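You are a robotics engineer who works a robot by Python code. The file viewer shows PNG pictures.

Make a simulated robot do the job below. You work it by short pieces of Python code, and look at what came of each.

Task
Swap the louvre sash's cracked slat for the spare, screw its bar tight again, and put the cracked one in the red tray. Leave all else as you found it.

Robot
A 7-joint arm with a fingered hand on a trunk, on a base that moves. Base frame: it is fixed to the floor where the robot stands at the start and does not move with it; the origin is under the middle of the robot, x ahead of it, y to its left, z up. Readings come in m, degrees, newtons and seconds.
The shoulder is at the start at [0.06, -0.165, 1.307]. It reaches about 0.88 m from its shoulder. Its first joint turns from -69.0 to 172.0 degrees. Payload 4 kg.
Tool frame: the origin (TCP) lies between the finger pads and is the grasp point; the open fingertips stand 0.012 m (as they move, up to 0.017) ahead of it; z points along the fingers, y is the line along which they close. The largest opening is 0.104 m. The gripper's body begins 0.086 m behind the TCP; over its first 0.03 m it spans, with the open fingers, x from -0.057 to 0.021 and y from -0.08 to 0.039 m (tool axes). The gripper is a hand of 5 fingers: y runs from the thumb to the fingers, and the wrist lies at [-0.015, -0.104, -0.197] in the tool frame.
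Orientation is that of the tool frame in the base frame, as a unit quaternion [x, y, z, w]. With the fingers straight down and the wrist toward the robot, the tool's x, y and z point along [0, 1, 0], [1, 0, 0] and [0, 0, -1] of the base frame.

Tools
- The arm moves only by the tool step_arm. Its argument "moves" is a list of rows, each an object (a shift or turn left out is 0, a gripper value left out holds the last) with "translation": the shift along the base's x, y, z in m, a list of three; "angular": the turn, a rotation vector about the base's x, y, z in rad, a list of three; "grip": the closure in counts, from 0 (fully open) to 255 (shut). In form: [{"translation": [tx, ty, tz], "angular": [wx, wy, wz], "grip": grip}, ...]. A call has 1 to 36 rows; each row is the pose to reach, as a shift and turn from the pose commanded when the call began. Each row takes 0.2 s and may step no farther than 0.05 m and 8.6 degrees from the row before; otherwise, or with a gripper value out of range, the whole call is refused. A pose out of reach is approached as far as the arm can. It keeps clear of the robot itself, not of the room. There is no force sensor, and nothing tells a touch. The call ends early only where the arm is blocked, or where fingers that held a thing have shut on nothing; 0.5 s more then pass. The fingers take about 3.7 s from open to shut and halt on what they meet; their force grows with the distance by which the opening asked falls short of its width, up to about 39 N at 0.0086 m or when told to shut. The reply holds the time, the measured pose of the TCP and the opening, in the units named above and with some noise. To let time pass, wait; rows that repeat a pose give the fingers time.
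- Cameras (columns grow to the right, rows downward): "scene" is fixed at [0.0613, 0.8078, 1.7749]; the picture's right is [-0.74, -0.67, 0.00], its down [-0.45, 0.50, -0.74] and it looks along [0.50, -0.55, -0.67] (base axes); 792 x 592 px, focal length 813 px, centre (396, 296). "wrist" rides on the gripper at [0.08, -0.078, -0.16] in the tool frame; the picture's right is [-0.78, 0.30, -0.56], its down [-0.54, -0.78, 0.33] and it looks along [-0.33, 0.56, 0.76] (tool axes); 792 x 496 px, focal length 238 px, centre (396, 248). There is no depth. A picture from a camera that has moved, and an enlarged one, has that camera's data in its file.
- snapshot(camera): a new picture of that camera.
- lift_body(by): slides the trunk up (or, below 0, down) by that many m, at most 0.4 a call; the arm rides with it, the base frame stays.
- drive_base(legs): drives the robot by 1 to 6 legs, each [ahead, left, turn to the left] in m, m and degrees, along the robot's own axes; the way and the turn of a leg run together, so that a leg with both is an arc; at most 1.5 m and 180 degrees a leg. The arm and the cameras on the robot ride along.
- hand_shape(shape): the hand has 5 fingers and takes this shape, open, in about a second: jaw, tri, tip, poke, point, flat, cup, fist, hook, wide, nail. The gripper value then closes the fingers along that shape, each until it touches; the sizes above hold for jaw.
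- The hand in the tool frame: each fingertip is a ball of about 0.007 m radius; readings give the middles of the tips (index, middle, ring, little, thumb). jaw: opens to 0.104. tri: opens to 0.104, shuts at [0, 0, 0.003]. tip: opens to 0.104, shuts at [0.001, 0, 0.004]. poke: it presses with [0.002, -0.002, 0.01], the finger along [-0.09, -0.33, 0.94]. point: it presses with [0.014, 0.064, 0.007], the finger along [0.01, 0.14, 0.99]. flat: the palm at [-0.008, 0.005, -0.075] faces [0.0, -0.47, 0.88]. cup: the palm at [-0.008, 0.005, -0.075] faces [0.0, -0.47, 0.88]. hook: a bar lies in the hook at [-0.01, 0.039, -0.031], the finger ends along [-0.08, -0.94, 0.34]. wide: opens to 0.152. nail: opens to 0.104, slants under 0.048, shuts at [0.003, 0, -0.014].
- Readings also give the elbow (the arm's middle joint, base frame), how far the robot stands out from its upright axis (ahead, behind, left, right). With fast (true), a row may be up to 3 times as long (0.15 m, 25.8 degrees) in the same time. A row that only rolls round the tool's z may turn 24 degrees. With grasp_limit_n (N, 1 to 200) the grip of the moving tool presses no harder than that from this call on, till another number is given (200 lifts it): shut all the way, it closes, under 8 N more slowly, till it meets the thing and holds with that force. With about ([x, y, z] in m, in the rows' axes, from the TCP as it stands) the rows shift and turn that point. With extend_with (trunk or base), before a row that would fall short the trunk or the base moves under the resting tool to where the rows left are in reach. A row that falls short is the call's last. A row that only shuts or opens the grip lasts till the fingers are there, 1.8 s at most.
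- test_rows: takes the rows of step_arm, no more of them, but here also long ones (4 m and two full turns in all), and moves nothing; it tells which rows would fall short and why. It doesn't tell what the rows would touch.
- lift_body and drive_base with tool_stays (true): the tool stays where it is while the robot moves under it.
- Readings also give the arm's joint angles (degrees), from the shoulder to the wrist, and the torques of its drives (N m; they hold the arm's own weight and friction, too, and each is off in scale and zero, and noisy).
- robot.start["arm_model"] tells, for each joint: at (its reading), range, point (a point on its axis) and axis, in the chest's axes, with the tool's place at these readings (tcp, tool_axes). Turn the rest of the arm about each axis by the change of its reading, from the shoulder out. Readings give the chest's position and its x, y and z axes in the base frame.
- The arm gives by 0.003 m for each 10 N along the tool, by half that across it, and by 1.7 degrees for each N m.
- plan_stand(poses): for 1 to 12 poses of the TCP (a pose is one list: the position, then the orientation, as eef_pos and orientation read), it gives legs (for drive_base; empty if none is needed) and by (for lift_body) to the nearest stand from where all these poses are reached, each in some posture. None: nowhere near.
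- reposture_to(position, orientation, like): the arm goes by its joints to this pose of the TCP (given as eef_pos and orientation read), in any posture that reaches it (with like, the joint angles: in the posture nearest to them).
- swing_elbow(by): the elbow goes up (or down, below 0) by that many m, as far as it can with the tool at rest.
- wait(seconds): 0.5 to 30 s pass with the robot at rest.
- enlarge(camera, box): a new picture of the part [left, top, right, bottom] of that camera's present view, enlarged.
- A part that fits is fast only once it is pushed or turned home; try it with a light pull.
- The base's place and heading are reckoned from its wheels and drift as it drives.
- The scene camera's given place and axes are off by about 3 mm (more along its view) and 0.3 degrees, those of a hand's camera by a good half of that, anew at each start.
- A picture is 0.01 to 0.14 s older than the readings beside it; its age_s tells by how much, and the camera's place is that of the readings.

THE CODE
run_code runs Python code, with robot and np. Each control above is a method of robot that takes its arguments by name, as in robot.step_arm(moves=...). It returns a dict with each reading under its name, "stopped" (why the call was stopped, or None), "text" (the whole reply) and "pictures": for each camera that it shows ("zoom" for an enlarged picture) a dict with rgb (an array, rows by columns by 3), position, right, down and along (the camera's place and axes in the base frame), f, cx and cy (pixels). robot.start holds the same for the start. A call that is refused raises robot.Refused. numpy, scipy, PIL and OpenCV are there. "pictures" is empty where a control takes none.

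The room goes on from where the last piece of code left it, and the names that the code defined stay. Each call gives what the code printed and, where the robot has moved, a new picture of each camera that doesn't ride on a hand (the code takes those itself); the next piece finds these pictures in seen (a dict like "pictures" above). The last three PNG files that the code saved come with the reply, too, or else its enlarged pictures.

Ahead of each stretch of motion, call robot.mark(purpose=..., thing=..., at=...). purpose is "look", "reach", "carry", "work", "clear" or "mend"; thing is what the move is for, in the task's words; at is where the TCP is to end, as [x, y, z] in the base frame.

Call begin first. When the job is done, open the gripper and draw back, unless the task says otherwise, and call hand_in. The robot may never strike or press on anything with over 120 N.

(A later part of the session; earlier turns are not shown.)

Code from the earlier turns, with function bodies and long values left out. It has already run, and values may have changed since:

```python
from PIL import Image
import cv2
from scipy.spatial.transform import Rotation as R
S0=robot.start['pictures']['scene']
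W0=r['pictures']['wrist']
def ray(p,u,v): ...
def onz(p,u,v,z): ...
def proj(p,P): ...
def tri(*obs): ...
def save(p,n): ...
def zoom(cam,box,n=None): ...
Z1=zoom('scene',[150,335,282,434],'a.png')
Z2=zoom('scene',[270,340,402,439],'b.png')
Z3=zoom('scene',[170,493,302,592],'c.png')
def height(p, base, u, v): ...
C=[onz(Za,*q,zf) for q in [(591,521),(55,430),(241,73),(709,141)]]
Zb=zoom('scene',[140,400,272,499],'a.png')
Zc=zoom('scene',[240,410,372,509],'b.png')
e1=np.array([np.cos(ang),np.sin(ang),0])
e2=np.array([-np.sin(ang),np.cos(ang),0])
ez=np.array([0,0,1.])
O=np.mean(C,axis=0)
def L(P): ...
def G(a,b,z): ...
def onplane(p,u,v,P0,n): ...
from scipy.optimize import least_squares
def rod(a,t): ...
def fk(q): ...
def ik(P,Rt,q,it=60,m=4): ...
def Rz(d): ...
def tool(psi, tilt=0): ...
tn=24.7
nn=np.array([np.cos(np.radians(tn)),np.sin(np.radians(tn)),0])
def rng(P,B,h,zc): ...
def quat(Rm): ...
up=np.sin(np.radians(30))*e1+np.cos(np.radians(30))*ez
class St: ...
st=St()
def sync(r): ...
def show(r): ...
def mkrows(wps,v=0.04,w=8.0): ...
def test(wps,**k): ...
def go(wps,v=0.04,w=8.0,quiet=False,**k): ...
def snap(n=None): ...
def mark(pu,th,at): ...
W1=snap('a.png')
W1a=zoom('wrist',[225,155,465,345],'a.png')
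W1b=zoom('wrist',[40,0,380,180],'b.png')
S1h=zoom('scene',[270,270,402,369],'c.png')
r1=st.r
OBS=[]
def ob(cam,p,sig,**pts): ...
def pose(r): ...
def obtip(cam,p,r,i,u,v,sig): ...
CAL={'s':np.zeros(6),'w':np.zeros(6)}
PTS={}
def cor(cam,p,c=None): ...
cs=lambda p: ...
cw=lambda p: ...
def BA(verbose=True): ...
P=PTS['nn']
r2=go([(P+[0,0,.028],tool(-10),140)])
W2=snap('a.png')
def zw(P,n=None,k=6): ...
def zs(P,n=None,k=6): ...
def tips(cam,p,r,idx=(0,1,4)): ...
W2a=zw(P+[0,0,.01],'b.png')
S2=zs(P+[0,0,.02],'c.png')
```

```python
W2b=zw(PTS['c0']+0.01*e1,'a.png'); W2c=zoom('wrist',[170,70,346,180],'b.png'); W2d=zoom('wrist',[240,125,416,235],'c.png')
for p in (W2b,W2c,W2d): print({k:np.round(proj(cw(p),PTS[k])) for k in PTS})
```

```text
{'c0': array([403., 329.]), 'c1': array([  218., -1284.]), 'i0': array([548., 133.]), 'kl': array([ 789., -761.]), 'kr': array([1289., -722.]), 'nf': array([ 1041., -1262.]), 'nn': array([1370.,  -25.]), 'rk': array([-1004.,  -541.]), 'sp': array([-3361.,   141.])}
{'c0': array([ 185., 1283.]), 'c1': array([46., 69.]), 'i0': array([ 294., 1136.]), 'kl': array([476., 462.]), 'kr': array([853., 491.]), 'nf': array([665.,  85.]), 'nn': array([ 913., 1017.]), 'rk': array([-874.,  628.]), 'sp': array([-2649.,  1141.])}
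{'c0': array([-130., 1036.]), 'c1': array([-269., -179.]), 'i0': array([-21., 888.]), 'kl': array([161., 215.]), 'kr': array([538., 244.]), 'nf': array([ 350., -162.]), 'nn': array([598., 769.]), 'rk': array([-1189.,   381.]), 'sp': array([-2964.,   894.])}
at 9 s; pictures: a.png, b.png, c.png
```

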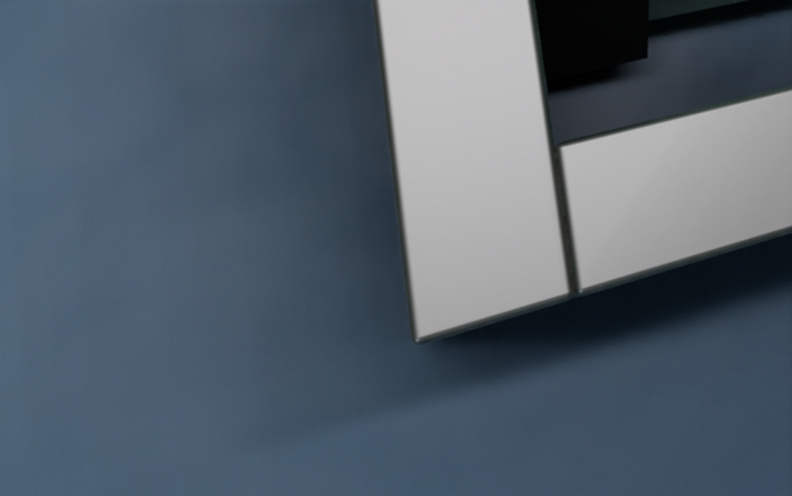

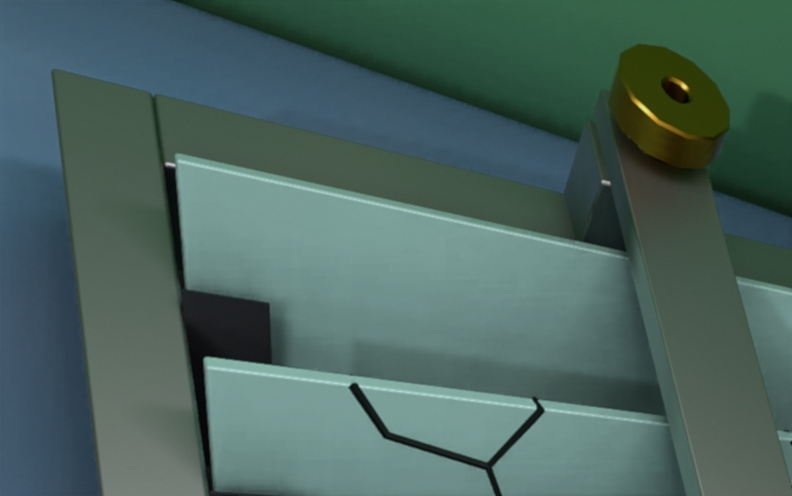

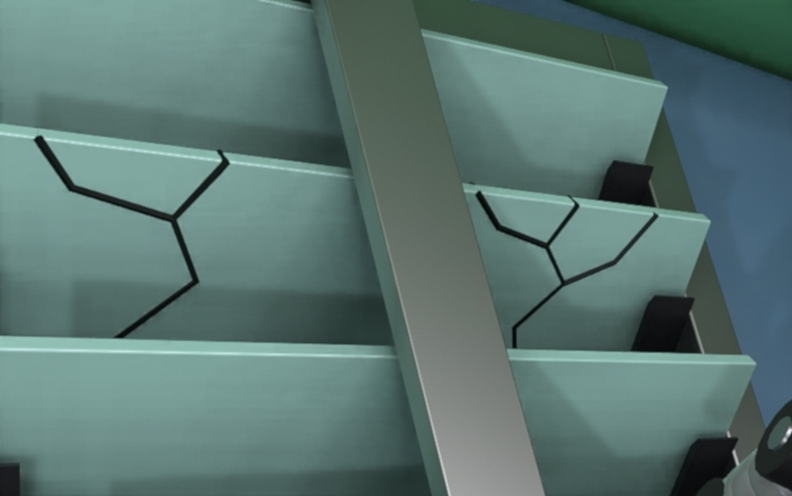

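```python
ob('w',W2a,2,nn=(376,270))
ob('w',W2b,2.5,c0=(416,341),i0=(557,145))
ob('w',W2c,2,c1=(54,70),nf=(676,89))
ob('w',W2d,2,kl=(174,218),kr=(547,246),kl2=(196,282),kr2=(563,284))
ob('s',Zb,2,kl2=(609,163));ob('s',Z1,2,kr2=(669,224));ob('w',W1a,1.5,kl2=(434,190),kr2=(548,298))
obtip('w',W2a,r2,0,469,23,4);obtip('w',W2a,r2,1,563,84,4)
obtip('s',S2,r2,0,277,226,3);obtip('s',S2,r2,1,340,191,3);obtip('s',S2,r2,4,470,375,5)
BA()
def frame():
    global O,e1,e2,up,psi0
    O=(PTS['nn']+PTS['nf'])/2;O[2]=0
    d=PTS['nf']-PTS['nn']+PTS['c1']-PTS['c0'];d[2]=0;e1=d/np.linalg.norm(d);e2=np.cross(ez,e1);psi0=np.degrees(np.arctan2(e1[1],e1[0]))
    print(O,psi0,{k:L(v) for k,v in PTS.items()})
frame()
nnp=PTS['nn']
print('stud top',height(cw(W2a),nnp,362,274),height(cs(Z2),nnp,451,338))
t=onz(cs(Z2),440,374,nnp[2]);print('nut side',np.linalg.norm(t-nnp),height(cs(Z2),t,441,399))
print('bar corner',L(tri((cs(Z2),491,415),(cw(W2a),281,382))[0]),L(tri((cs(Z2),490,436),(cw(W2a),261,389))[0]))
print('table',height(cs(Zc),PTS['c0'],560,567))
print('wall',[onz(cw(W2),u,v,.85)@nn for u,v in[(60,19),(210,70),(463,157)]],PTS['nf']@nn)
```

```text
cal {'s': array([-0.0019, -0.0015,  0.0027,  0.0024,  0.0083, -0.0044]), 'w': array([-0.0022,  0.0027, -0.0008, -0.0008,  0.0004, -0.0018])} cost 11.9316176663116 43
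c0 [0.5313 0.3955 0.8886] sd [0.5 0.5 1.2]
c1 [0.7485 0.5232 0.8875] sd [1.2 1.  1.5]
i0 [0.5564 0.3906 0.888 ] sd [0.5 0.5 1.3]
kl [0.6999 0.4161 0.8986] sd [1.1 0.6 1.5]
kl2 [0.6963 0.4069 0.8855] sd [1.1 0.6 1.6]
kr [0.7482 0.3339 0.9015] sd [1.6 0.8 2. ]
kr2 [0.7486 0.3233 0.8918] sd [1.7 0.9 2.1]
nf [0.7995 0.417  0.9365] sd [1.5 0.8 1.5]
nn [0.5987 0.2994 0.9379] sd [0.6 0.6 1.2]
rk [0.5831 0.538  0.8922] sd [0.9 1.  1.6]
sp [0.511  0.5581 0.9163] sd [0.9 1.1 1.4]
[0.6991 0.3582 0.    ] 30.40567011904018 {'c0': array([-0.1258,  0.1171,  0.8886]), 'c1': array([0.1261, 0.1173, 0.8875]), 'i0': array([-0.1066,  0.1002,  0.888 ]), 'kl': array([0.03  , 0.0496, 0.8986]), 'kr': array([ 0.03  , -0.0458,  0.9015]), 'nf': array([ 0.1164, -0.0001,  0.9365]), 'nn': array([-0.1164,  0.0001,  0.9379]), 'rk': array([-0.0091,  0.2138,  0.8922]), 'sp': array([-0.0611,  0.2676,  0.9163]), 'kl2': array([0.0222, 0.0434, 0.8855]), 'kr2': array([ 0.025 , -0.0552,  0.8918])}
stud top (np.float64(0.9336907662849476), np.float64(0.00019995777468333225)) (np.float64(0.9333730286228942), np.float64(5.022575748972033e-05))
nut side 0.014733994015914862 (np.float64(0.9293185037266609), np.float64(6.805282640638151e-05))
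bar corner [-0.1282  0.0119  0.9229] [-0.1281  0.0124  0.9164]
table (np.float64(0.8505193858053686), np.float64(0.0006542720450102261))
wall [np.float64(0.9742697175756009), np.float64(0.9760801190390026), np.float64(0.9808089233238212)] 0.900651311150125
at 9 s; pictures: none, as the robot has not moved
```

```python
def rs():
    st.P,st.R=pose(st.r)
NN=PTS['nn'].copy(); NF=PTS['nf'].copy()
off=np.array([0,0.001,0])
def atnut(N,psi,z): 
    Rm=tool(psi); P=np.array([N[0],N[1],z])-Rm@off; return P,Rm
rs()
r=go([atnut(NN,-10,.9368)+(160,)],v=0.015)
Wp=zw(NN,'a.png')
print(tips('w',Wp,r),proj(cw(Wp),NN))
if np.linalg.norm(np.array(r['eef_pos'])-st.P)<0.002:
    r=go([(None,None,255)],grasp_limit_n=22); print(r['fingertips'])
    Wp=zw(NN,'b.png'); Sp=zs(NN,'c.png')
    print(tips('w',Wp,r),proj(cw(Wp),NN),proj(cs(Sp),NN))
```

```text
t 9.9 stop None pos [0.5976, 0.2978, 0.9362] err mm [-0.1 -1.8 -0.6] rot err [0.2 0.3 0. ] w 0.0369
   q [27.0, 70.1, -52.5, 122.8, 26.3, -91.1, 107.3] tq [6.49, 10.38, 6.64, 2.25, -0.74, -0.09, -0.01] elbow [0.4984, -0.0102, 1.196] chest z 1.3077
[array([393.,  80.]), array([483., 145.]), array([328., 441.])] [396.7722 248.8394]
t 11.4 stop None pos [0.5974, 0.2973, 0.9362] err mm [-0.3 -2.3 -0.6] rot err [0.2 0.1 0. ] w 0.0218
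   q [27.0, 70.1, -52.5, 122.9, 26.2, -91.3, 107.4] tq [6.81, 9.8, 6.62, 2.66, -0.69, 0.11, 0.05] elbow [0.4984, -0.0102, 1.196] chest z 1.3077
[[0.0083, 0.0176, 0.0041], [-0.0095, 0.0173, 0.0042], [-0.0238, -0.0072, -0.0599], [-0.0368, -0.0077, -0.0657], [0.0014, -0.0167, 0.0025]]
[array([374., 133.]), array([468., 196.]), array([340., 373.])] [393.3649 246.1653] [396.7696 294.8515]
at 11 s; pictures: scene, a.png, b.png, c.png
```

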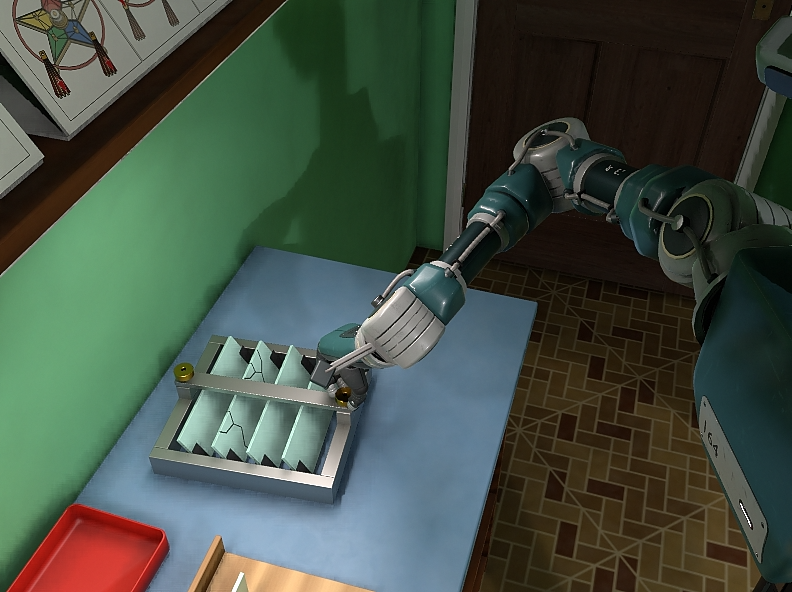

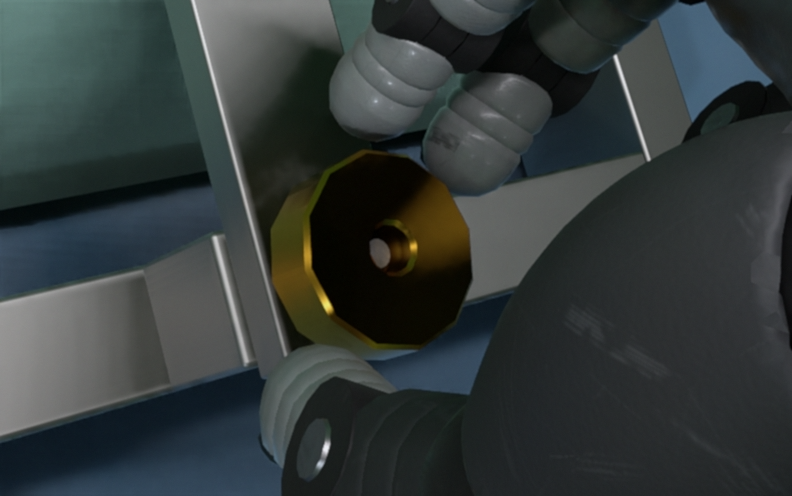

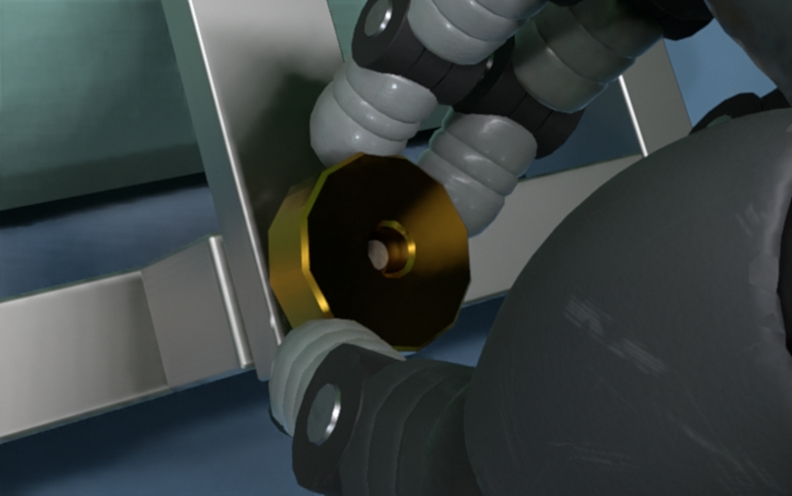

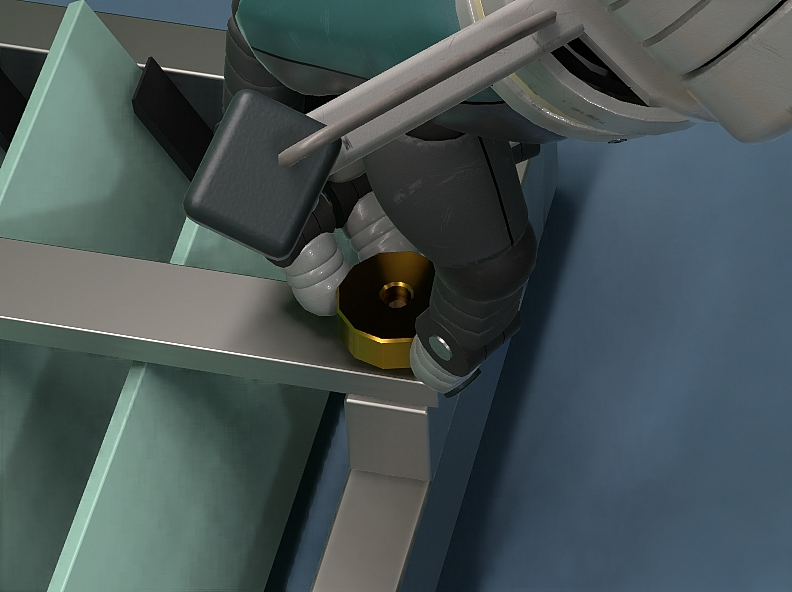

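```python
def arc(N,p0,p1,z0,z1,g=None,step=8.2):
    n=int(np.ceil(abs(p1-p0)/step))
    return [atnut(N,p0+(p1-p0)*i/n,z0+(z1-z0)*i/n)+(g,0.04,step+0.2) for i in range(1,n+1)]
mark('work','unscrew the near nut of the bar',NN)
r=go(arc(NN,-10,50,.9368,.9375,step=8)); print(r['fingertips'])
Wp=zw(NN,'b.png'); Sp=zs(NN,'c.png'); W3=snap('a.png'); r3=r; W3a=Wp
print(tips('w',Wp,r),proj(cw(Wp),NN),proj(cs(Sp),NN),tips('s',Sp,r))
```

```text
t 13.5 stop None pos [0.5983, 0.2985, 0.937] err mm [ 0.3 -0.1 -0.5] rot err [-0.1  0.   0.1] w 0.0204
   q [22.5, 88.8, -55.4, 120.1, 37.1, -34.9, 55.0] tq [5.96, 12.46, 7.44, 1.59, -0.37, 0.61, 0.04] elbow [0.4816, -0.0676, 1.2894] chest z 1.3077
[[0.0083, 0.0176, 0.0041], [-0.0095, 0.0173, 0.0042], [-0.0245, -0.0051, -0.0649], [-0.037, -0.0058, -0.0702], [-0.0003, -0.0171, 0.0029]]
[array([368., 127.]), array([463., 191.]), array([341., 376.])] [395.6042 248.2314] [396.7696 294.8515] [array([328., 344.]), array([322., 285.]), array([476., 296.])]
at 14 s; pictures: scene, b.png, c.png, a.png
```

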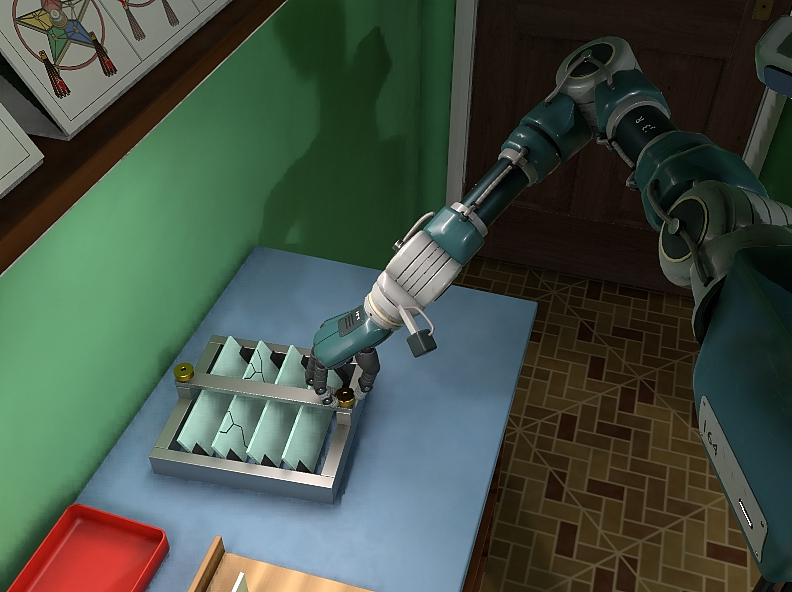

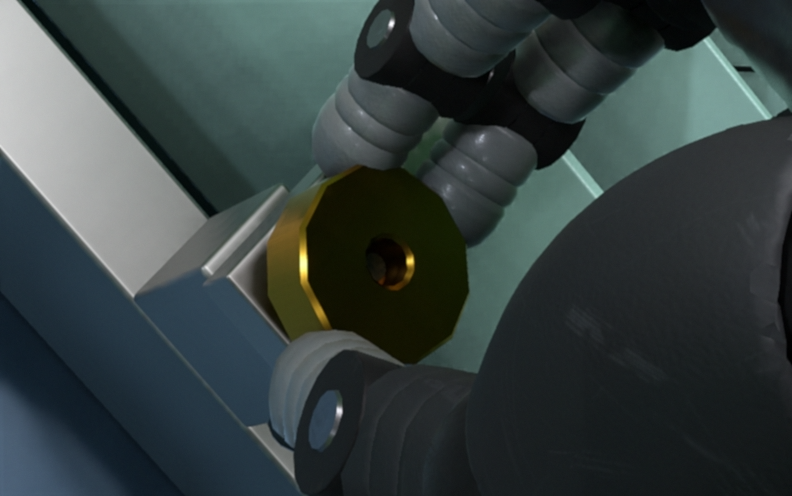

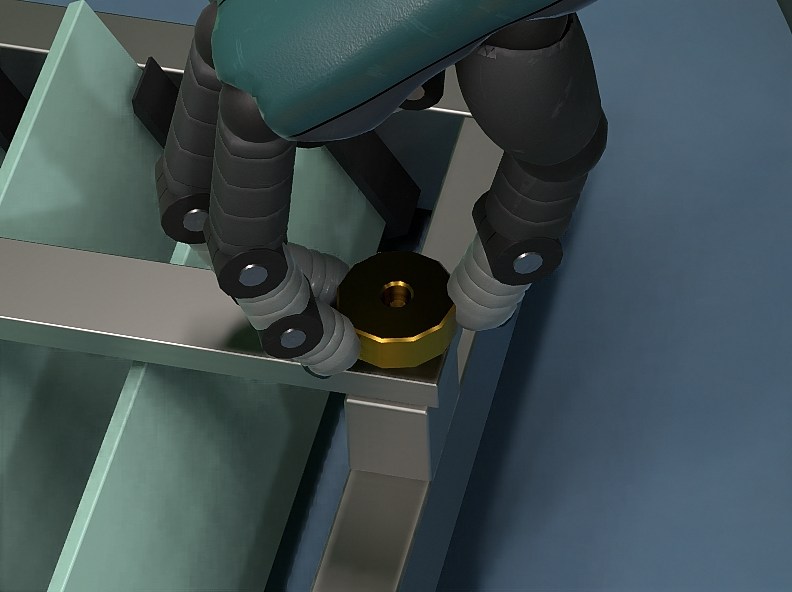

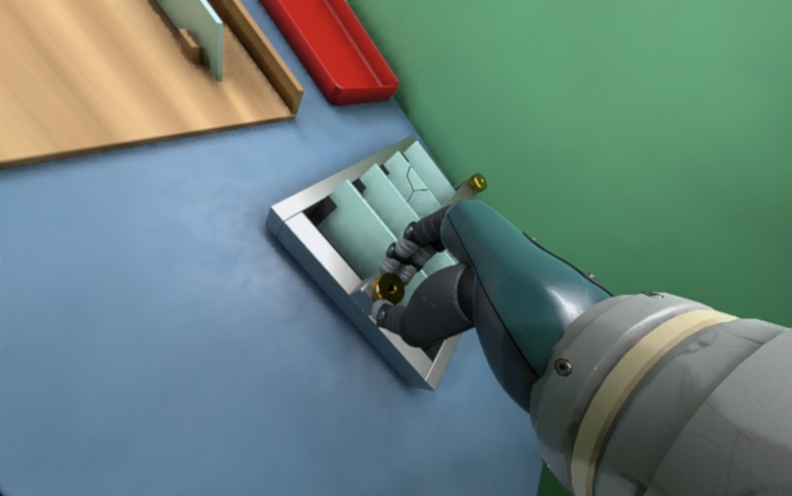

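```python
def camM(p): return np.array([p['right'],p['down'],p['along']]).T
P0_,R0_=pose(robot.start)
Mc=R0_.T@camM(W0); tc=R0_.T@(W0['position']-P0_); print(Mc,tc)
def tcp_of(p):
    Rm=camM(p)@np.linalg.inv(Mc); return p['position']-Rm@tc,Rm
for p in [W3a,W3]+[snap() for i in range(3)]:
    P,Rm=tcp_of(p); print(P,np.degrees(R.from_matrix(Rm@tool(50).T).as_rotvec()),p['cx'],p['cy'],p['f'])
x=robot.snapshot(camera='wrist');print(x.keys(),x['text'])
print(r3['orientation'],pose(r3)[0],np.degrees(R.from_matrix(pose(r3)[1]@tool(50).T).as_rotvec()))
for p in [W2,W2a,W2b]:
    P,Rm=tcp_of(p); print(P,np.degrees(R.from_matrix(Rm@tool(-10).T).as_rotvec()),p['cx'],p['cy'],p['f'])
print(r2['eef_pos'])
```

```text
[[-0.7747 -0.5371 -0.3339]
 [ 0.2984 -0.7758  0.5559]
 [-0.5576  0.3309  0.7612]] [ 0.0798 -0.0778 -0.1599]
[0.5987 0.2975 0.9378] [-0.04    0.0573  0.0532] 414.0 20.0 1430.6
[0.5987 0.2975 0.9378] [-0.04    0.0573  0.0532] 396.0 248.0 238.4
[0.5987 0.2975 0.9378] [-0.04    0.0573  0.0532] 396.0 248.0 238.4
[0.5987 0.2975 0.9378] [-0.04    0.0573  0.0532] 396.0 248.0 238.4
[0.5987 0.2975 0.9378] [-0.04    0.0573  0.0532] 396.0 248.0 238.4
dict_keys(['stopped', 'text', 'taken', 'pictures']) taken
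[0.341, 0.94, -0.001, 0.0] [0.5983 0.2985 0.937 ] [-0.1077  0.0392  0.1219]
[0.601  0.2992 0.9658] [-0.0518 -0.3542 -0.1603] 396.0 248.0 238.4
[0.601  0.2992 0.9658] [-0.0518 -0.3542 -0.1603] 497.6 -23.9 1424.9
[0.601  0.2992 0.9658] [-0.0518 -0.3542 -0.1603] 1507.5 -310.7 1424.9
[0.5986, 0.3007, 0.9651]
at 14 s; pictures: none, as the robot has not moved
```

```python
def now():
    P,Rm=tcp_of(snap()); return P,R.from_matrix(Rm).as_matrix()
def rs(): st.P,st.R=now()
def obtip(cam,p,wp,r,i,u,v,sig):
    P,Rm=tcp_of(wp); OBS.append((cam,p,P+Rm@np.array(r['fingertips'][i]),u,v,sig))
def tips(cam,p,r,idx=(0,1,4)):
    P,Rm=now(); return [np.round(proj(cor(cam,p),P+Rm@np.array(r['fingertips'][i]))) for i in idx]
def show(r):
    P,Rm=now()
    print('t',r['t'],'stop',r['stopped'],'pos',P,'err mm',np.round((P-st.P)*1000,1),'(at end',np.round((np.array(r['eef_pos'])-st.P)*1000,1),') rot err',np.round(np.degrees(R.from_matrix(Rm@st.R.T).as_rotvec()),1),'w',r['gripper_width'])
    print('   q',r['joint angles'],'tq',r['joint torques'],'elbow',r['elbow'],'chest',r['chest position'])
OBS[:]=[o for o in OBS if isinstance(o[2],str)]
print(tcp_of(W1)[0],tcp_of(W1a)[0],r1['eef_pos'])
obtip('s',S1h,W1a,r1,0,139,443,4);obtip('s',S1h,W1a,r1,4,692,383,4)
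obtip('w',W2a,W2a,r2,0,469,23,4);obtip('w',W2a,W2a,r2,1,563,84,4)
obtip('s',S2,W2a,r2,0,277,226,3);obtip('s',S2,W2a,r2,1,340,191,3);obtip('s',S2,W2a,r2,4,470,375,5)
S3=Sp
obtip('s',S3,W3a,r3,0,333,346,4);obtip('s',S3,W3a,r3,4,478,301,4)
ob('w',W3a,3,nn=(390,262))
BA();frame()
show(r3)
```

```text
[0.6109 0.2958 1.0411] [0.6109 0.2958 1.0411] [0.6101, 0.2963, 1.0406]
cal {'s': array([-0.0016,  0.0006,  0.0039,  0.006 ,  0.0076, -0.0039]), 'w': array([-0.0002,  0.0007, -0.0031, -0.0027,  0.0004, -0.0036])} cost 15.088747011107797 49
c0 [0.5316 0.3954 0.8919] sd [0.5 0.5 1.1]
c1 [0.748  0.5227 0.8911] sd [1.2 0.9 1.5]
i0 [0.5567 0.3905 0.8913] sd [0.5 0.5 1.2]
kl [0.6998 0.416  0.9022] sd [1.  0.6 1.5]
kl2 [0.6962 0.4067 0.8891] sd [1.  0.6 1.6]
kr [0.748  0.334  0.9052] sd [1.6 0.8 1.9]
kr2 [0.7485 0.3234 0.8955] sd [1.7 0.9 2.1]
nf [0.799  0.4169 0.94  ] sd [1.5 0.8 1.5]
nn [0.5996 0.2985 0.9394] sd [0.4 0.3 0.8]
rk [0.5831 0.5375 0.8957] sd [0.9 0.9 1.5]
sp [0.5111 0.5576 0.9196] sd [0.9 1.  1.3]
[0.6993 0.3577 0.    ] 30.576870816100303 {'c0': array([-0.1252,  0.1177,  0.8919]), 'c1': array([0.1258, 0.1172, 0.8911]), 'i0': array([-0.1061,  0.1008,  0.8913]), 'kl': array([0.03  , 0.0499, 0.9022]), 'kr': array([ 0.0298, -0.0452,  0.9052]), 'nf': array([0.1159, 0.0003, 0.94  ]), 'nn': array([-0.1159, -0.0003,  0.9394]), 'rk': array([-0.0086,  0.2139,  0.8957]), 'sp': array([-0.0604,  0.2679,  0.9196]), 'kl2': array([0.0222, 0.0438, 0.8891]), 'kr2': array([ 0.0248, -0.0546,  0.8955])}
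t 13.5 stop None pos [0.5987 0.2975 0.9378] err mm [ 0.7 -1.1  0.3] (at end [ 0.3 -0.1 -0.5] ) rot err [-0.   0.1  0.1] w 0.0204
   q [22.5, 88.8, -55.4, 120.1, 37.1, -34.9, 55.0] tq [5.96, 12.46, 7.44, 1.59, -0.37, 0.61, 0.04] elbow [0.4816, -0.0676, 1.2894] chest [0.066, 0.2233, 1.3077]
at 14 s; pictures: none, as the robot has not moved
```

```python
for i in range(4):
    x=robot.wait(seconds=0.5); P,Rm=now()
    print(x['t'],x['eef_pos'],P,np.degrees(R.from_matrix(Rm@tool(50).T).as_rotvec()),x['chest position'],x['robot x, y, heading'],x['gripper_width'])
```

```text
14.0 [0.5983, 0.2985, 0.9369] [0.5987 0.2975 0.9376] [-0.0042  0.047  -0.1004] [0.0657, 0.2233, 1.3077] [0.0598, 0.2268, 46.3] 0.0204
14.5 [0.5983, 0.2985, 0.9369] [0.5988 0.2976 0.9376] [-0.003   0.0502 -0.1255] [0.0657, 0.2233, 1.3077] [0.0598, 0.2268, 46.3] 0.0204
15.0 [0.5983, 0.2985, 0.9369] [0.5987 0.2975 0.9376] [-0.0051  0.0502 -0.1272] [0.0657, 0.2233, 1.3077] [0.0598, 0.2268, 46.3] 0.0206
15.6 [0.5982, 0.2985, 0.9369] [0.5987 0.2976 0.9376] [ 0.0033  0.0481 -0.141 ] [0.0656, 0.2234, 1.3077] [0.0598, 0.2268, 46.3] 0.0206
at 16 s; pictures: scene
```

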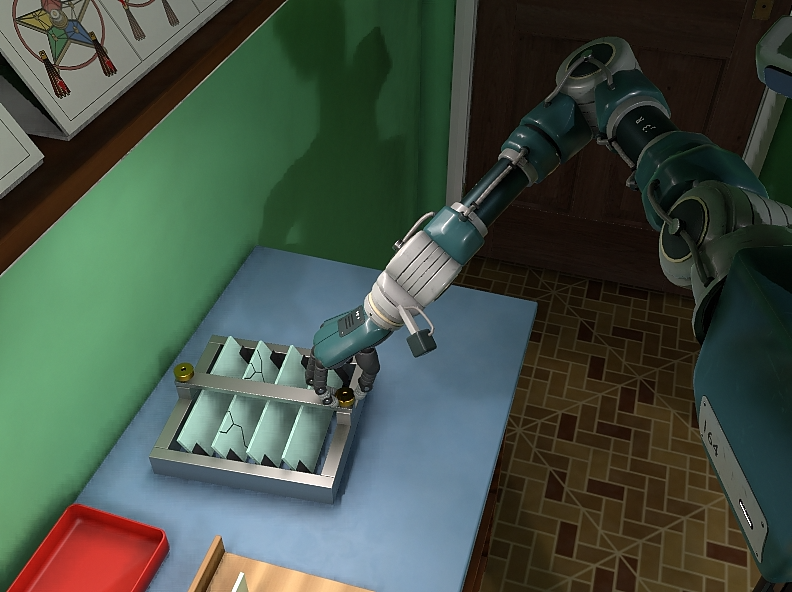

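```python
def show(r):
    P,Rm=pose(r)
    print('t',r['t'],'stop',r['stopped'],'pos',P,'err mm',np.round((P-st.P)*1000,1),'(cam',np.round((now()[0]-st.P)*1000,1),') rot err',np.round(np.degrees(R.from_matrix(Rm@st.R.T).as_rotvec()),1),'w',r['gripper_width'])
    print('   q',r['joint angles'],'tq',r['joint torques'],'elbow',r['elbow'],'chest z',r['chest position'][2])
mark('work','unscrew the near nut of the bar',NN)
r=go(arc(NN,50,170,.9375,.9382,step=8)); print(r['fingertips'])
W4a=zoom('wrist',[327,246,459,329],'b.png'); S4=zoom('scene',[279,345,411,444],'c.png'); W4=snap('a.png'); r4=r
print(tips('w',W4a,r),proj(cw(W4a),NN),proj(cs(S4),PTS['nn']),tips('s',S4,r), S3['cx'],S3['cy'],S4['cx'],S4['cy'],W3a['cx'],W3a['cy'],W4a['cx'],W4a['cy'])
```

```text
t 19.1 stop None pos [0.6002 0.2973 0.9381] err mm [ 0.6 -1.9 -0.1] (cam [ 0.1 -1.3 -0.8] ) rot err [0.2 0.1 0. ] w 0.0206
   q [43.8, 63.9, -54.2, 81.0, 106.8, -94.5, -113.0] tq [9.9, 9.81, 7.23, 1.57, 1.06, -0.78, 0.05] elbow [0.5202, 0.0359, 1.1948] chest z 1.3065
[[0.0083, 0.0176, 0.0041], [-0.0095, 0.0173, 0.0042], [-0.0252, -0.0044, -0.0658], [-0.037, -0.0061, -0.0698], [-0.0005, -0.0184, 0.0014]]
[array([362., 133.]), array([455., 196.]), array([337., 389.])] [396.3088 257.1289] [397.9212 295.5375] [array([476., 341.]), array([411., 377.]), array([352., 257.])] 701.0 -293.0 701.0 -293.0 414.0 20.0 413.9 12.0
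at 19 s; pictures: scene, b.png, c.png, a.png
```

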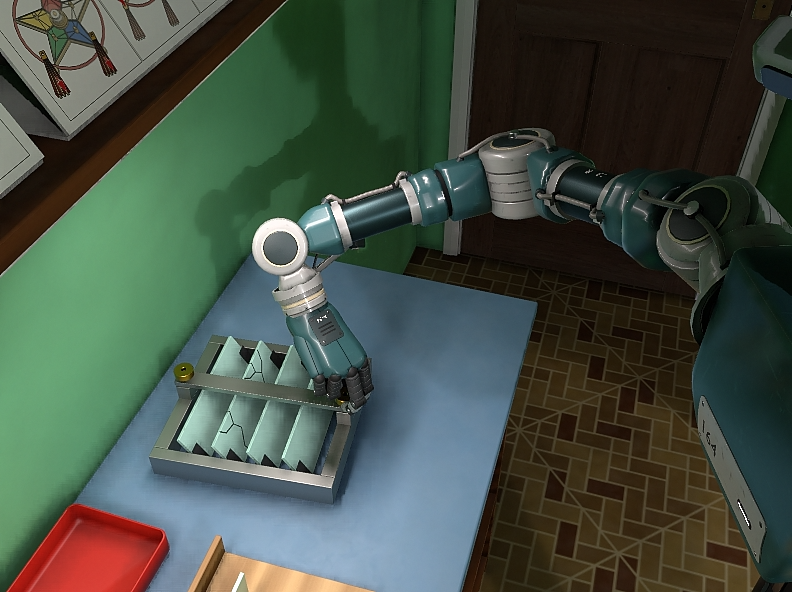

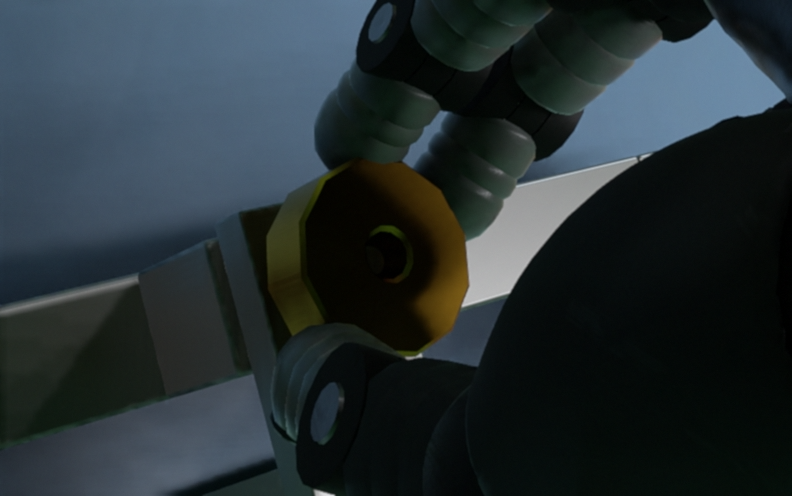

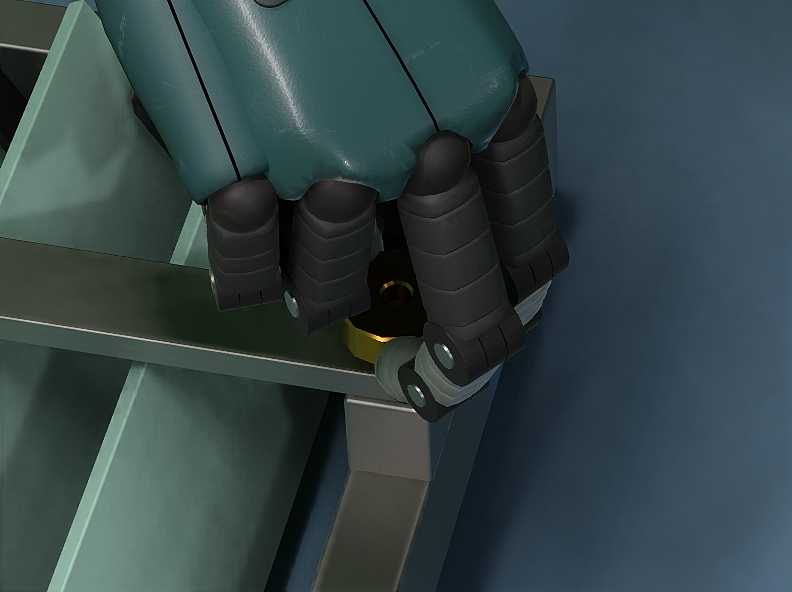

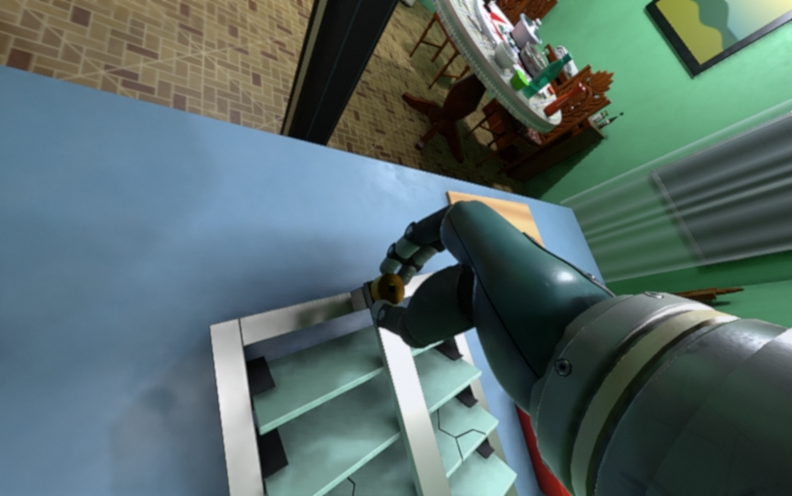

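```python
off=np.zeros(3)
NN=np.array([0.5990,0.2985,0.938])
SB=[279,345,411,444]; WB=[327,246,459,329]
def crop(p,c,h=110,k=2):
    u,v=int(c[0]),int(c[1]); a=p['rgb'][max(0,v-h):v+h,max(0,u-h):u+h]
    a=(255*(a/255.)**0.7).astype(np.uint8)
    return cv2.resize(a,(2*h*k,2*h*k),interpolation=cv2.INTER_CUBIC)
def sheet(ims,n): Image.fromarray(np.hstack(ims)).save(n)
def back(N,p0,p1,z,g=148):
    n=int(np.ceil(abs(p1-p0)/15))
    wps=[atnut(N,p0,z)+(g,),(None,None,g)]+[(None,tool(p0+(p1-p0)*i/n),g,0.04,16) for i in range(1,n+1)]
    return go(wps)
mark('reach','near nut of the bar',NN)
r=back(NN,170,-10,.9382)
Sa=zoom('scene',SB);Wa=zoom('wrist',WB,'b.png')
mark('work','unscrew the near nut of the bar',NN)
r=go([(None,None,255)]+arc(NN,-10,170,.9382,.9397),grasp_limit_n=15); print(r['fingertips'])
Sb=zoom('scene',SB);Wb=zoom('wrist',WB,'c.png')
sheet([crop(x,(396,310)) for x in (S3,Sa,Sb)],'a.png')
```

```text
t 23.6 stop None pos [0.5998 0.2968 0.9393] err mm [ 0.8 -1.7  1.1] (cam [ 1.1 -1.3  0.2] ) rot err [ 0.2  0.1 -0.2] w 0.0438
   q [28.3, 71.0, -53.8, 123.0, 26.9, -90.7, 107.8] tq [7.3, 9.32, 6.47, 2.07, -0.67, -0.2, -0.03] elbow [0.4982, -0.0134, 1.1984] chest z 1.3071
t 29.8 stop None pos [0.6    0.298  0.9393] err mm [ 1.  -0.5 -0.4] (cam [ 0.2 -0.8  0. ] ) rot err [ 0.2 -0.1 -0.1] w 0.0193
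   q [43.1, 64.2, -53.2, 81.5, 106.7, -94.5, -112.8] tq [10.74, 12.72, 6.75, 0.38, -0.08, -1.23, 0.14] elbow [0.5218, 0.0345, 1.1961] chest z 1.3077
[[0.0078, 0.0151, 0.0035], [-0.0095, 0.0148, 0.0042], [-0.0252, -0.005, -0.0653], [-0.037, -0.0048, -0.0711], [-0.0002, -0.0187, 0.003]]
at 30 s; pictures: scene, b.png, c.png, a.png
```

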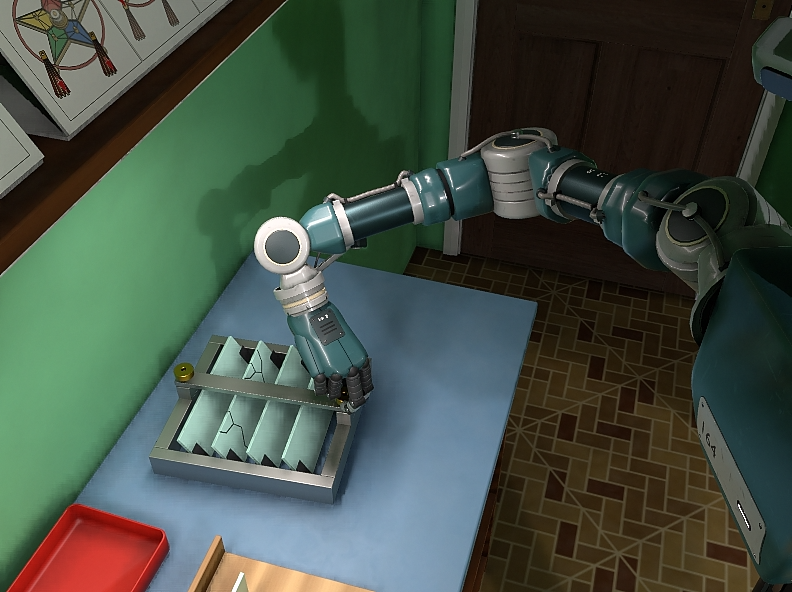

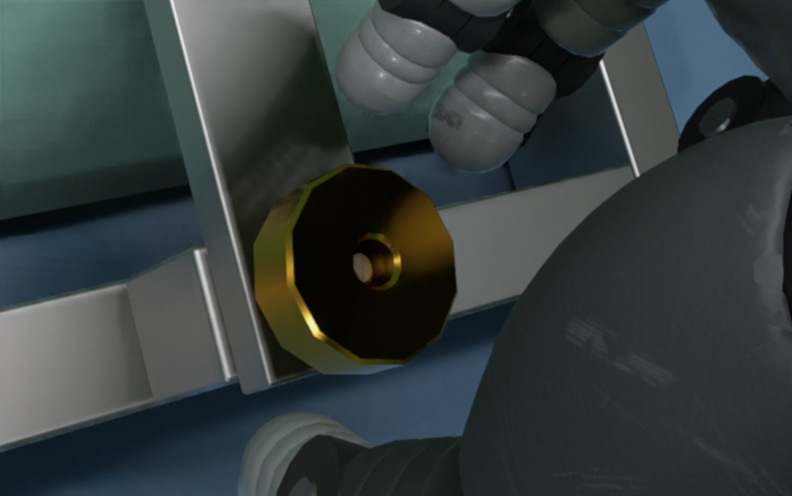

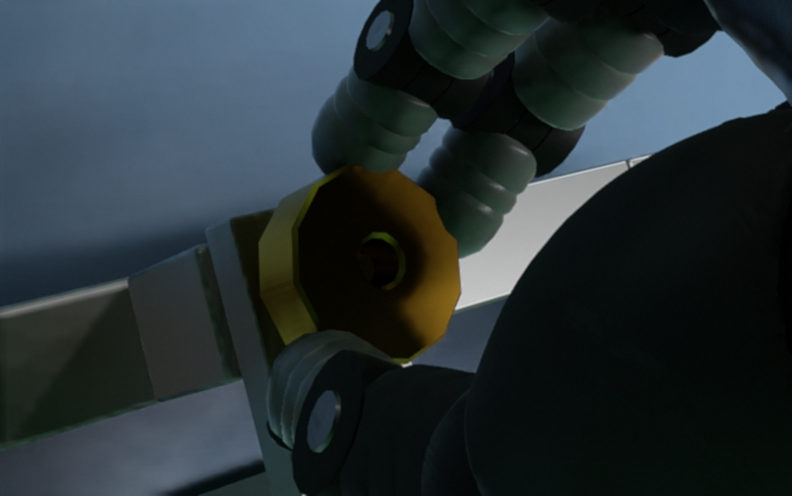

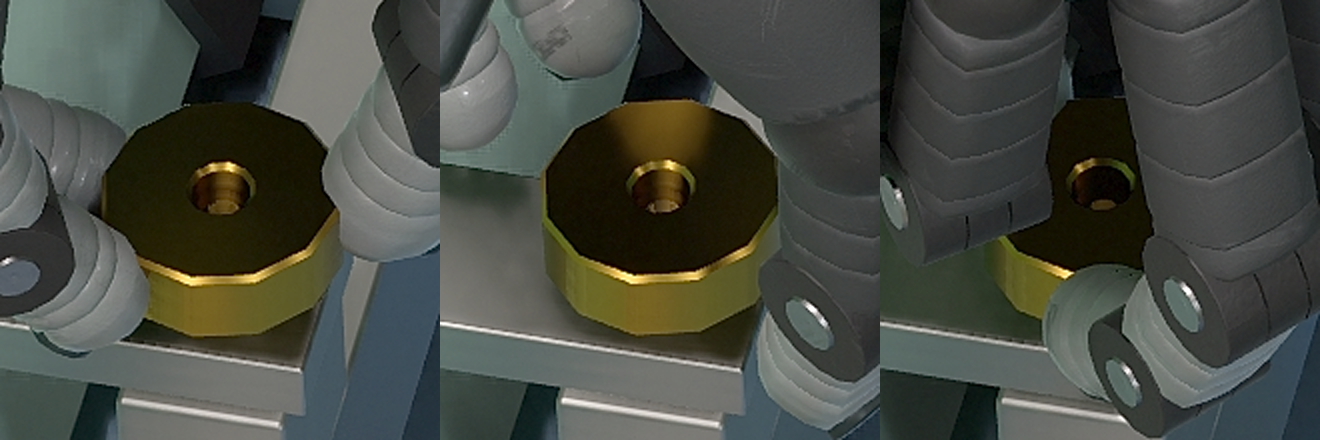

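```python
def unscrew(N,p0,p1,z,name,SBx,lim=15):
    mark('reach',name,[N[0],N[1],z])
    r=back(N,p1,p0,z)
    Sa=zoom('scene',SBx);Wa=zoom('wrist',WB)
    mark('work','unscrew the '+name,[N[0],N[1],z+.0025])
    r=go([(None,None,255)]+arc(N,p0,p1,z,z+.0025),grasp_limit_n=lim); print(r['fingertips'])
    Sb=zoom('scene',SBx);Wb=zoom('wrist',WB)
    return Sa,Wa,Sb,Wb
LOG=[(Sa,Wa,Sb,Wb)]
LOG.append(unscrew(NN,-10,170,.9372,'near nut of the bar',SB))
sheet([crop(x,(396,310)) for x in (LOG[-2][2],LOG[-1][0],LOG[-1][2])],'a.png')
sheet([crop(x,(390,255),200,1) for x in (LOG[-2][3],LOG[-1][1],LOG[-1][3])],'b.png')
```

```text
t 33.2 stop None pos [0.5992 0.2967 0.9382] err mm [ 0.2 -1.8  1. ] (cam [-0.3 -2.2  2.9] ) rot err [ 0.   0.2 -0.1] w 0.0436
   q [27.3, 70.5, -52.6, 123.0, 26.6, -91.2, 107.3] tq [7.23, 9.31, 6.21, 2.39, -0.63, -0.22, -0.04] elbow [0.4994, -0.0133, 1.1987] chest z 1.3072
t 39.3 stop None pos [0.6002 0.2987 0.9385] err mm [ 1.2  0.2 -1.2] (cam [ 0.6 -0.7 -1.5] ) rot err [0.3 0.1 0.2] w 0.0186
   q [42.9, 64.1, -53.0, 81.4, 106.5, -94.8, -113.1] tq [11.1, 11.78, 7.12, 0.88, 0.19, -1.11, 0.16] elbow [0.5206, 0.0355, 1.1953] chest z 1.3077
[[0.0087, 0.0161, 0.0039], [-0.0101, 0.016, 0.005], [-0.0251, -0.0036, -0.0649], [-0.0364, -0.0055, -0.07], [-0.0012, -0.0192, 0.0032]]
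at 39 s; pictures: scene, a.png, b.png
```

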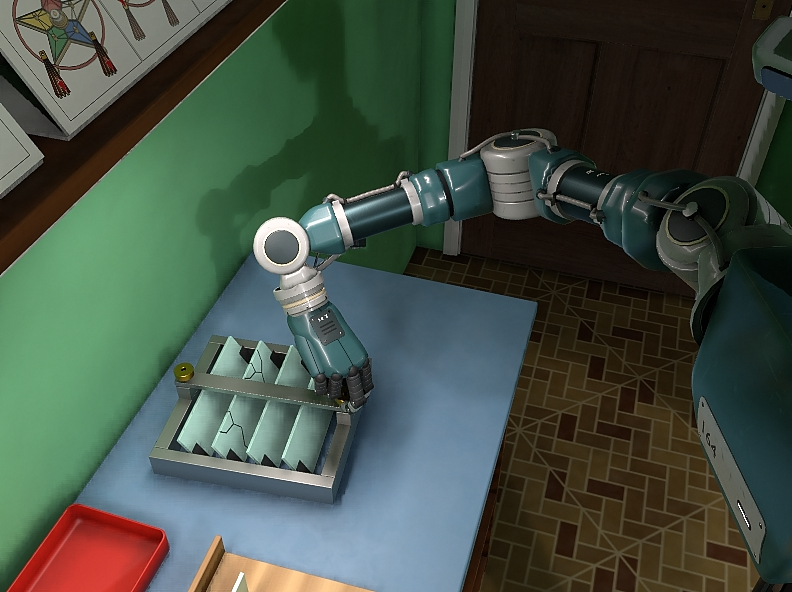

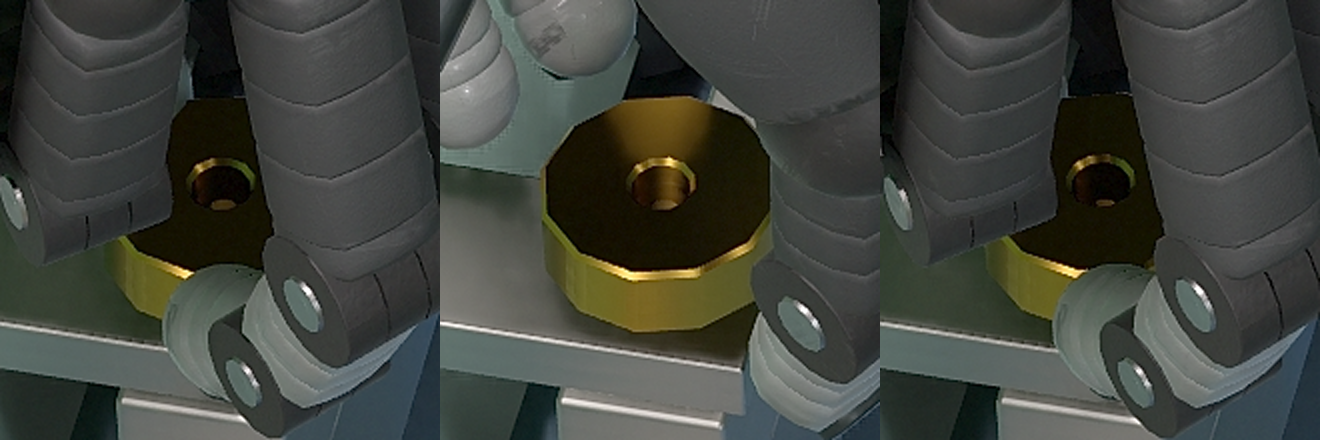

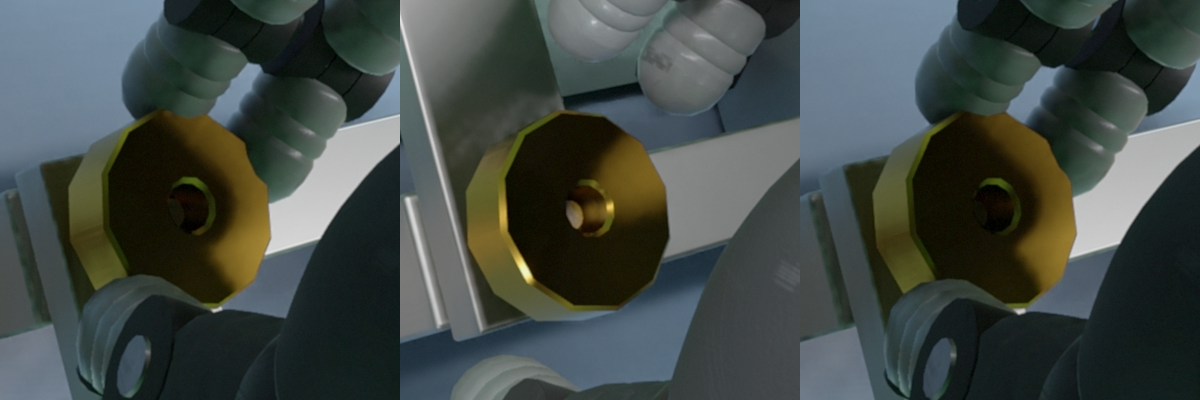

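```python
def shift(pa,pb,box,m=14):
    l,t,r_,b=box; k=4
    f=lambda a:cv2.resize(a.astype(np.float32)[...,0]-a.astype(np.float32)[...,2],None,fx=k,fy=k,interpolation=cv2.INTER_CUBIC)
    T=f(pa['rgb'][t:b,l:r_]);I=f(pb['rgb'][t-m:b+m,l-m:r_+m])
    c=cv2.matchTemplate(I,T,cv2.TM_CCOEFF_NORMED);_,mx,_,loc=cv2.minMaxLoc(c)
    return loc[0]/k-m,loc[1]/k-m,round(mx,2)
HB=(376,270,414,308)
print(shift(S4,LOG[0][2],HB),shift(LOG[0][2],LOG[1][2],HB))
k=3
while k<6:
    LOG.append(unscrew(NN,-10,170,.9362+.0005*k,'near nut of the bar',SB)); k+=1
    s=shift(LOG[-2][2],LOG[-1][2],HB); print('half turns',k,s)
    if not(-2.3<s[1]<-0.6) or abs(s[0])>0.8 or s[2]<0.85: break
sheet([crop(x,(396,310)) for x in (LOG[-2][2],LOG[-1][0],LOG[-1][2])],'a.png')
sheet([crop(x,(390,255),200,1) for x in (LOG[-2][3],LOG[-1][1],LOG[-1][3])],'b.png')
```

```text
(0.0, -1.5, 0.94) (0.0, -1.5, 0.95)
t 42.8 stop None pos [0.5992 0.2968 0.938 ] err mm [ 0.2 -1.7  0.3] (cam [ 0.8 -2.2 -0.4] ) rot err [ 0.1 -0.2 -0.1] w 0.0446
   q [27.5, 70.6, -53.1, 123.1, 26.2, -91.2, 107.7] tq [7.33, 10.29, 6.03, 1.94, -0.67, -0.21, -0.02] elbow [0.4967, -0.0097, 1.198] chest z 1.3065
t 49.0 stop None pos [0.5988 0.3002 0.9379] err mm [-0.2  1.7 -2.3] (cam [-0.6  0.9 -0.6] ) rot err [0.5 0.3 0. ] w 0.0185
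   q [43.0, 64.2, -52.9, 81.9, 106.8, -94.6, -112.6] tq [10.37, 10.59, 6.82, 2.16, 1.32, -1.55, 0.21] elbow [0.5191, 0.0356, 1.1939] chest z 1.3063
[[0.0093, 0.016, 0.0035], [-0.0077, 0.0145, 0.004], [-0.0249, -0.0041, -0.0649], [-0.0375, -0.0064, -0.0709], [0.0, -0.0195, 0.0031]]
half turns 4 (-0.25, -1.25, 0.96)
t 52.4 stop None pos [0.5984 0.2977 0.9398] err mm [-0.6 -0.8  1.6] (cam [-0.7 -2.2  1.7] ) rot err [ 0.   0.  -0.2] w 0.0446
   q [27.2, 70.6, -52.4, 123.3, 26.5, -91.5, 107.4] tq [7.47, 9.53, 6.17, 1.94, -0.65, -0.25, -0.02] elbow [0.4979, -0.0108, 1.2005] chest z 1.3065
t 58.7 stop None pos [0.6    0.2985 0.9398] err mm [ 1.   0.  -0.9] (cam [1.8 0.1 0. ] ) rot err [ 0.2  0.1 -0.1] w 0.0204
   q [43.0, 64.0, -52.6, 81.5, 106.5, -95.0, -112.6] tq [10.78, 11.1, 6.86, 1.62, 0.75, -1.38, 0.14] elbow [0.5204, 0.0348, 1.1945] chest z 1.3058
[[0.0079, 0.0174, 0.0043], [-0.0098, 0.015, 0.004], [-0.0243, -0.0043, -0.066], [-0.0376, -0.0053, -0.0715], [0.0003, -0.0177, 0.0037]]
half turns 5 (0.0, -1.5, 0.95)
t 62.2 stop None pos [0.5994 0.2964 0.9401] err mm [ 0.4 -2.1  1.4] (cam [ 1.1 -1.1  1.8] ) rot err [-0.   0.4  0. ] w 0.0438
   q [27.2, 70.7, -52.4, 123.1, 26.8, -91.0, 107.1] tq [7.26, 9.43, 6.04, 2.28, -0.64, -0.21, -0.03] elbow [0.4969, -0.014, 1.2007] chest z 1.3063
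t 68.3 stop None pos [0.5996 0.2998 0.939 ] err mm [ 0.6  1.3 -2.2] (cam [-0.3 -0.1 -0.2] ) rot err [0.5 0.1 0.2] w 0.0179
   q [42.4, 64.0, -51.9, 81.7, 106.5, -95.1, -112.8] tq [9.69, 11.07, 7.02, 1.61, 1.07, -1.57, 0.19] elbow [0.5194, 0.0327, 1.1952] chest z 1.3083
[[0.0079, 0.0161, 0.0042], [-0.0092, 0.0152, 0.0038], [-0.0246, -0.004, -0.0659], [-0.0374, -0.0047, -0.0693], [0.0004, -0.0189, 0.0031]]
half turns 6 (-0.25, -1.5, 0.98)
at 68 s; pictures: scene, a.png, b.png
```

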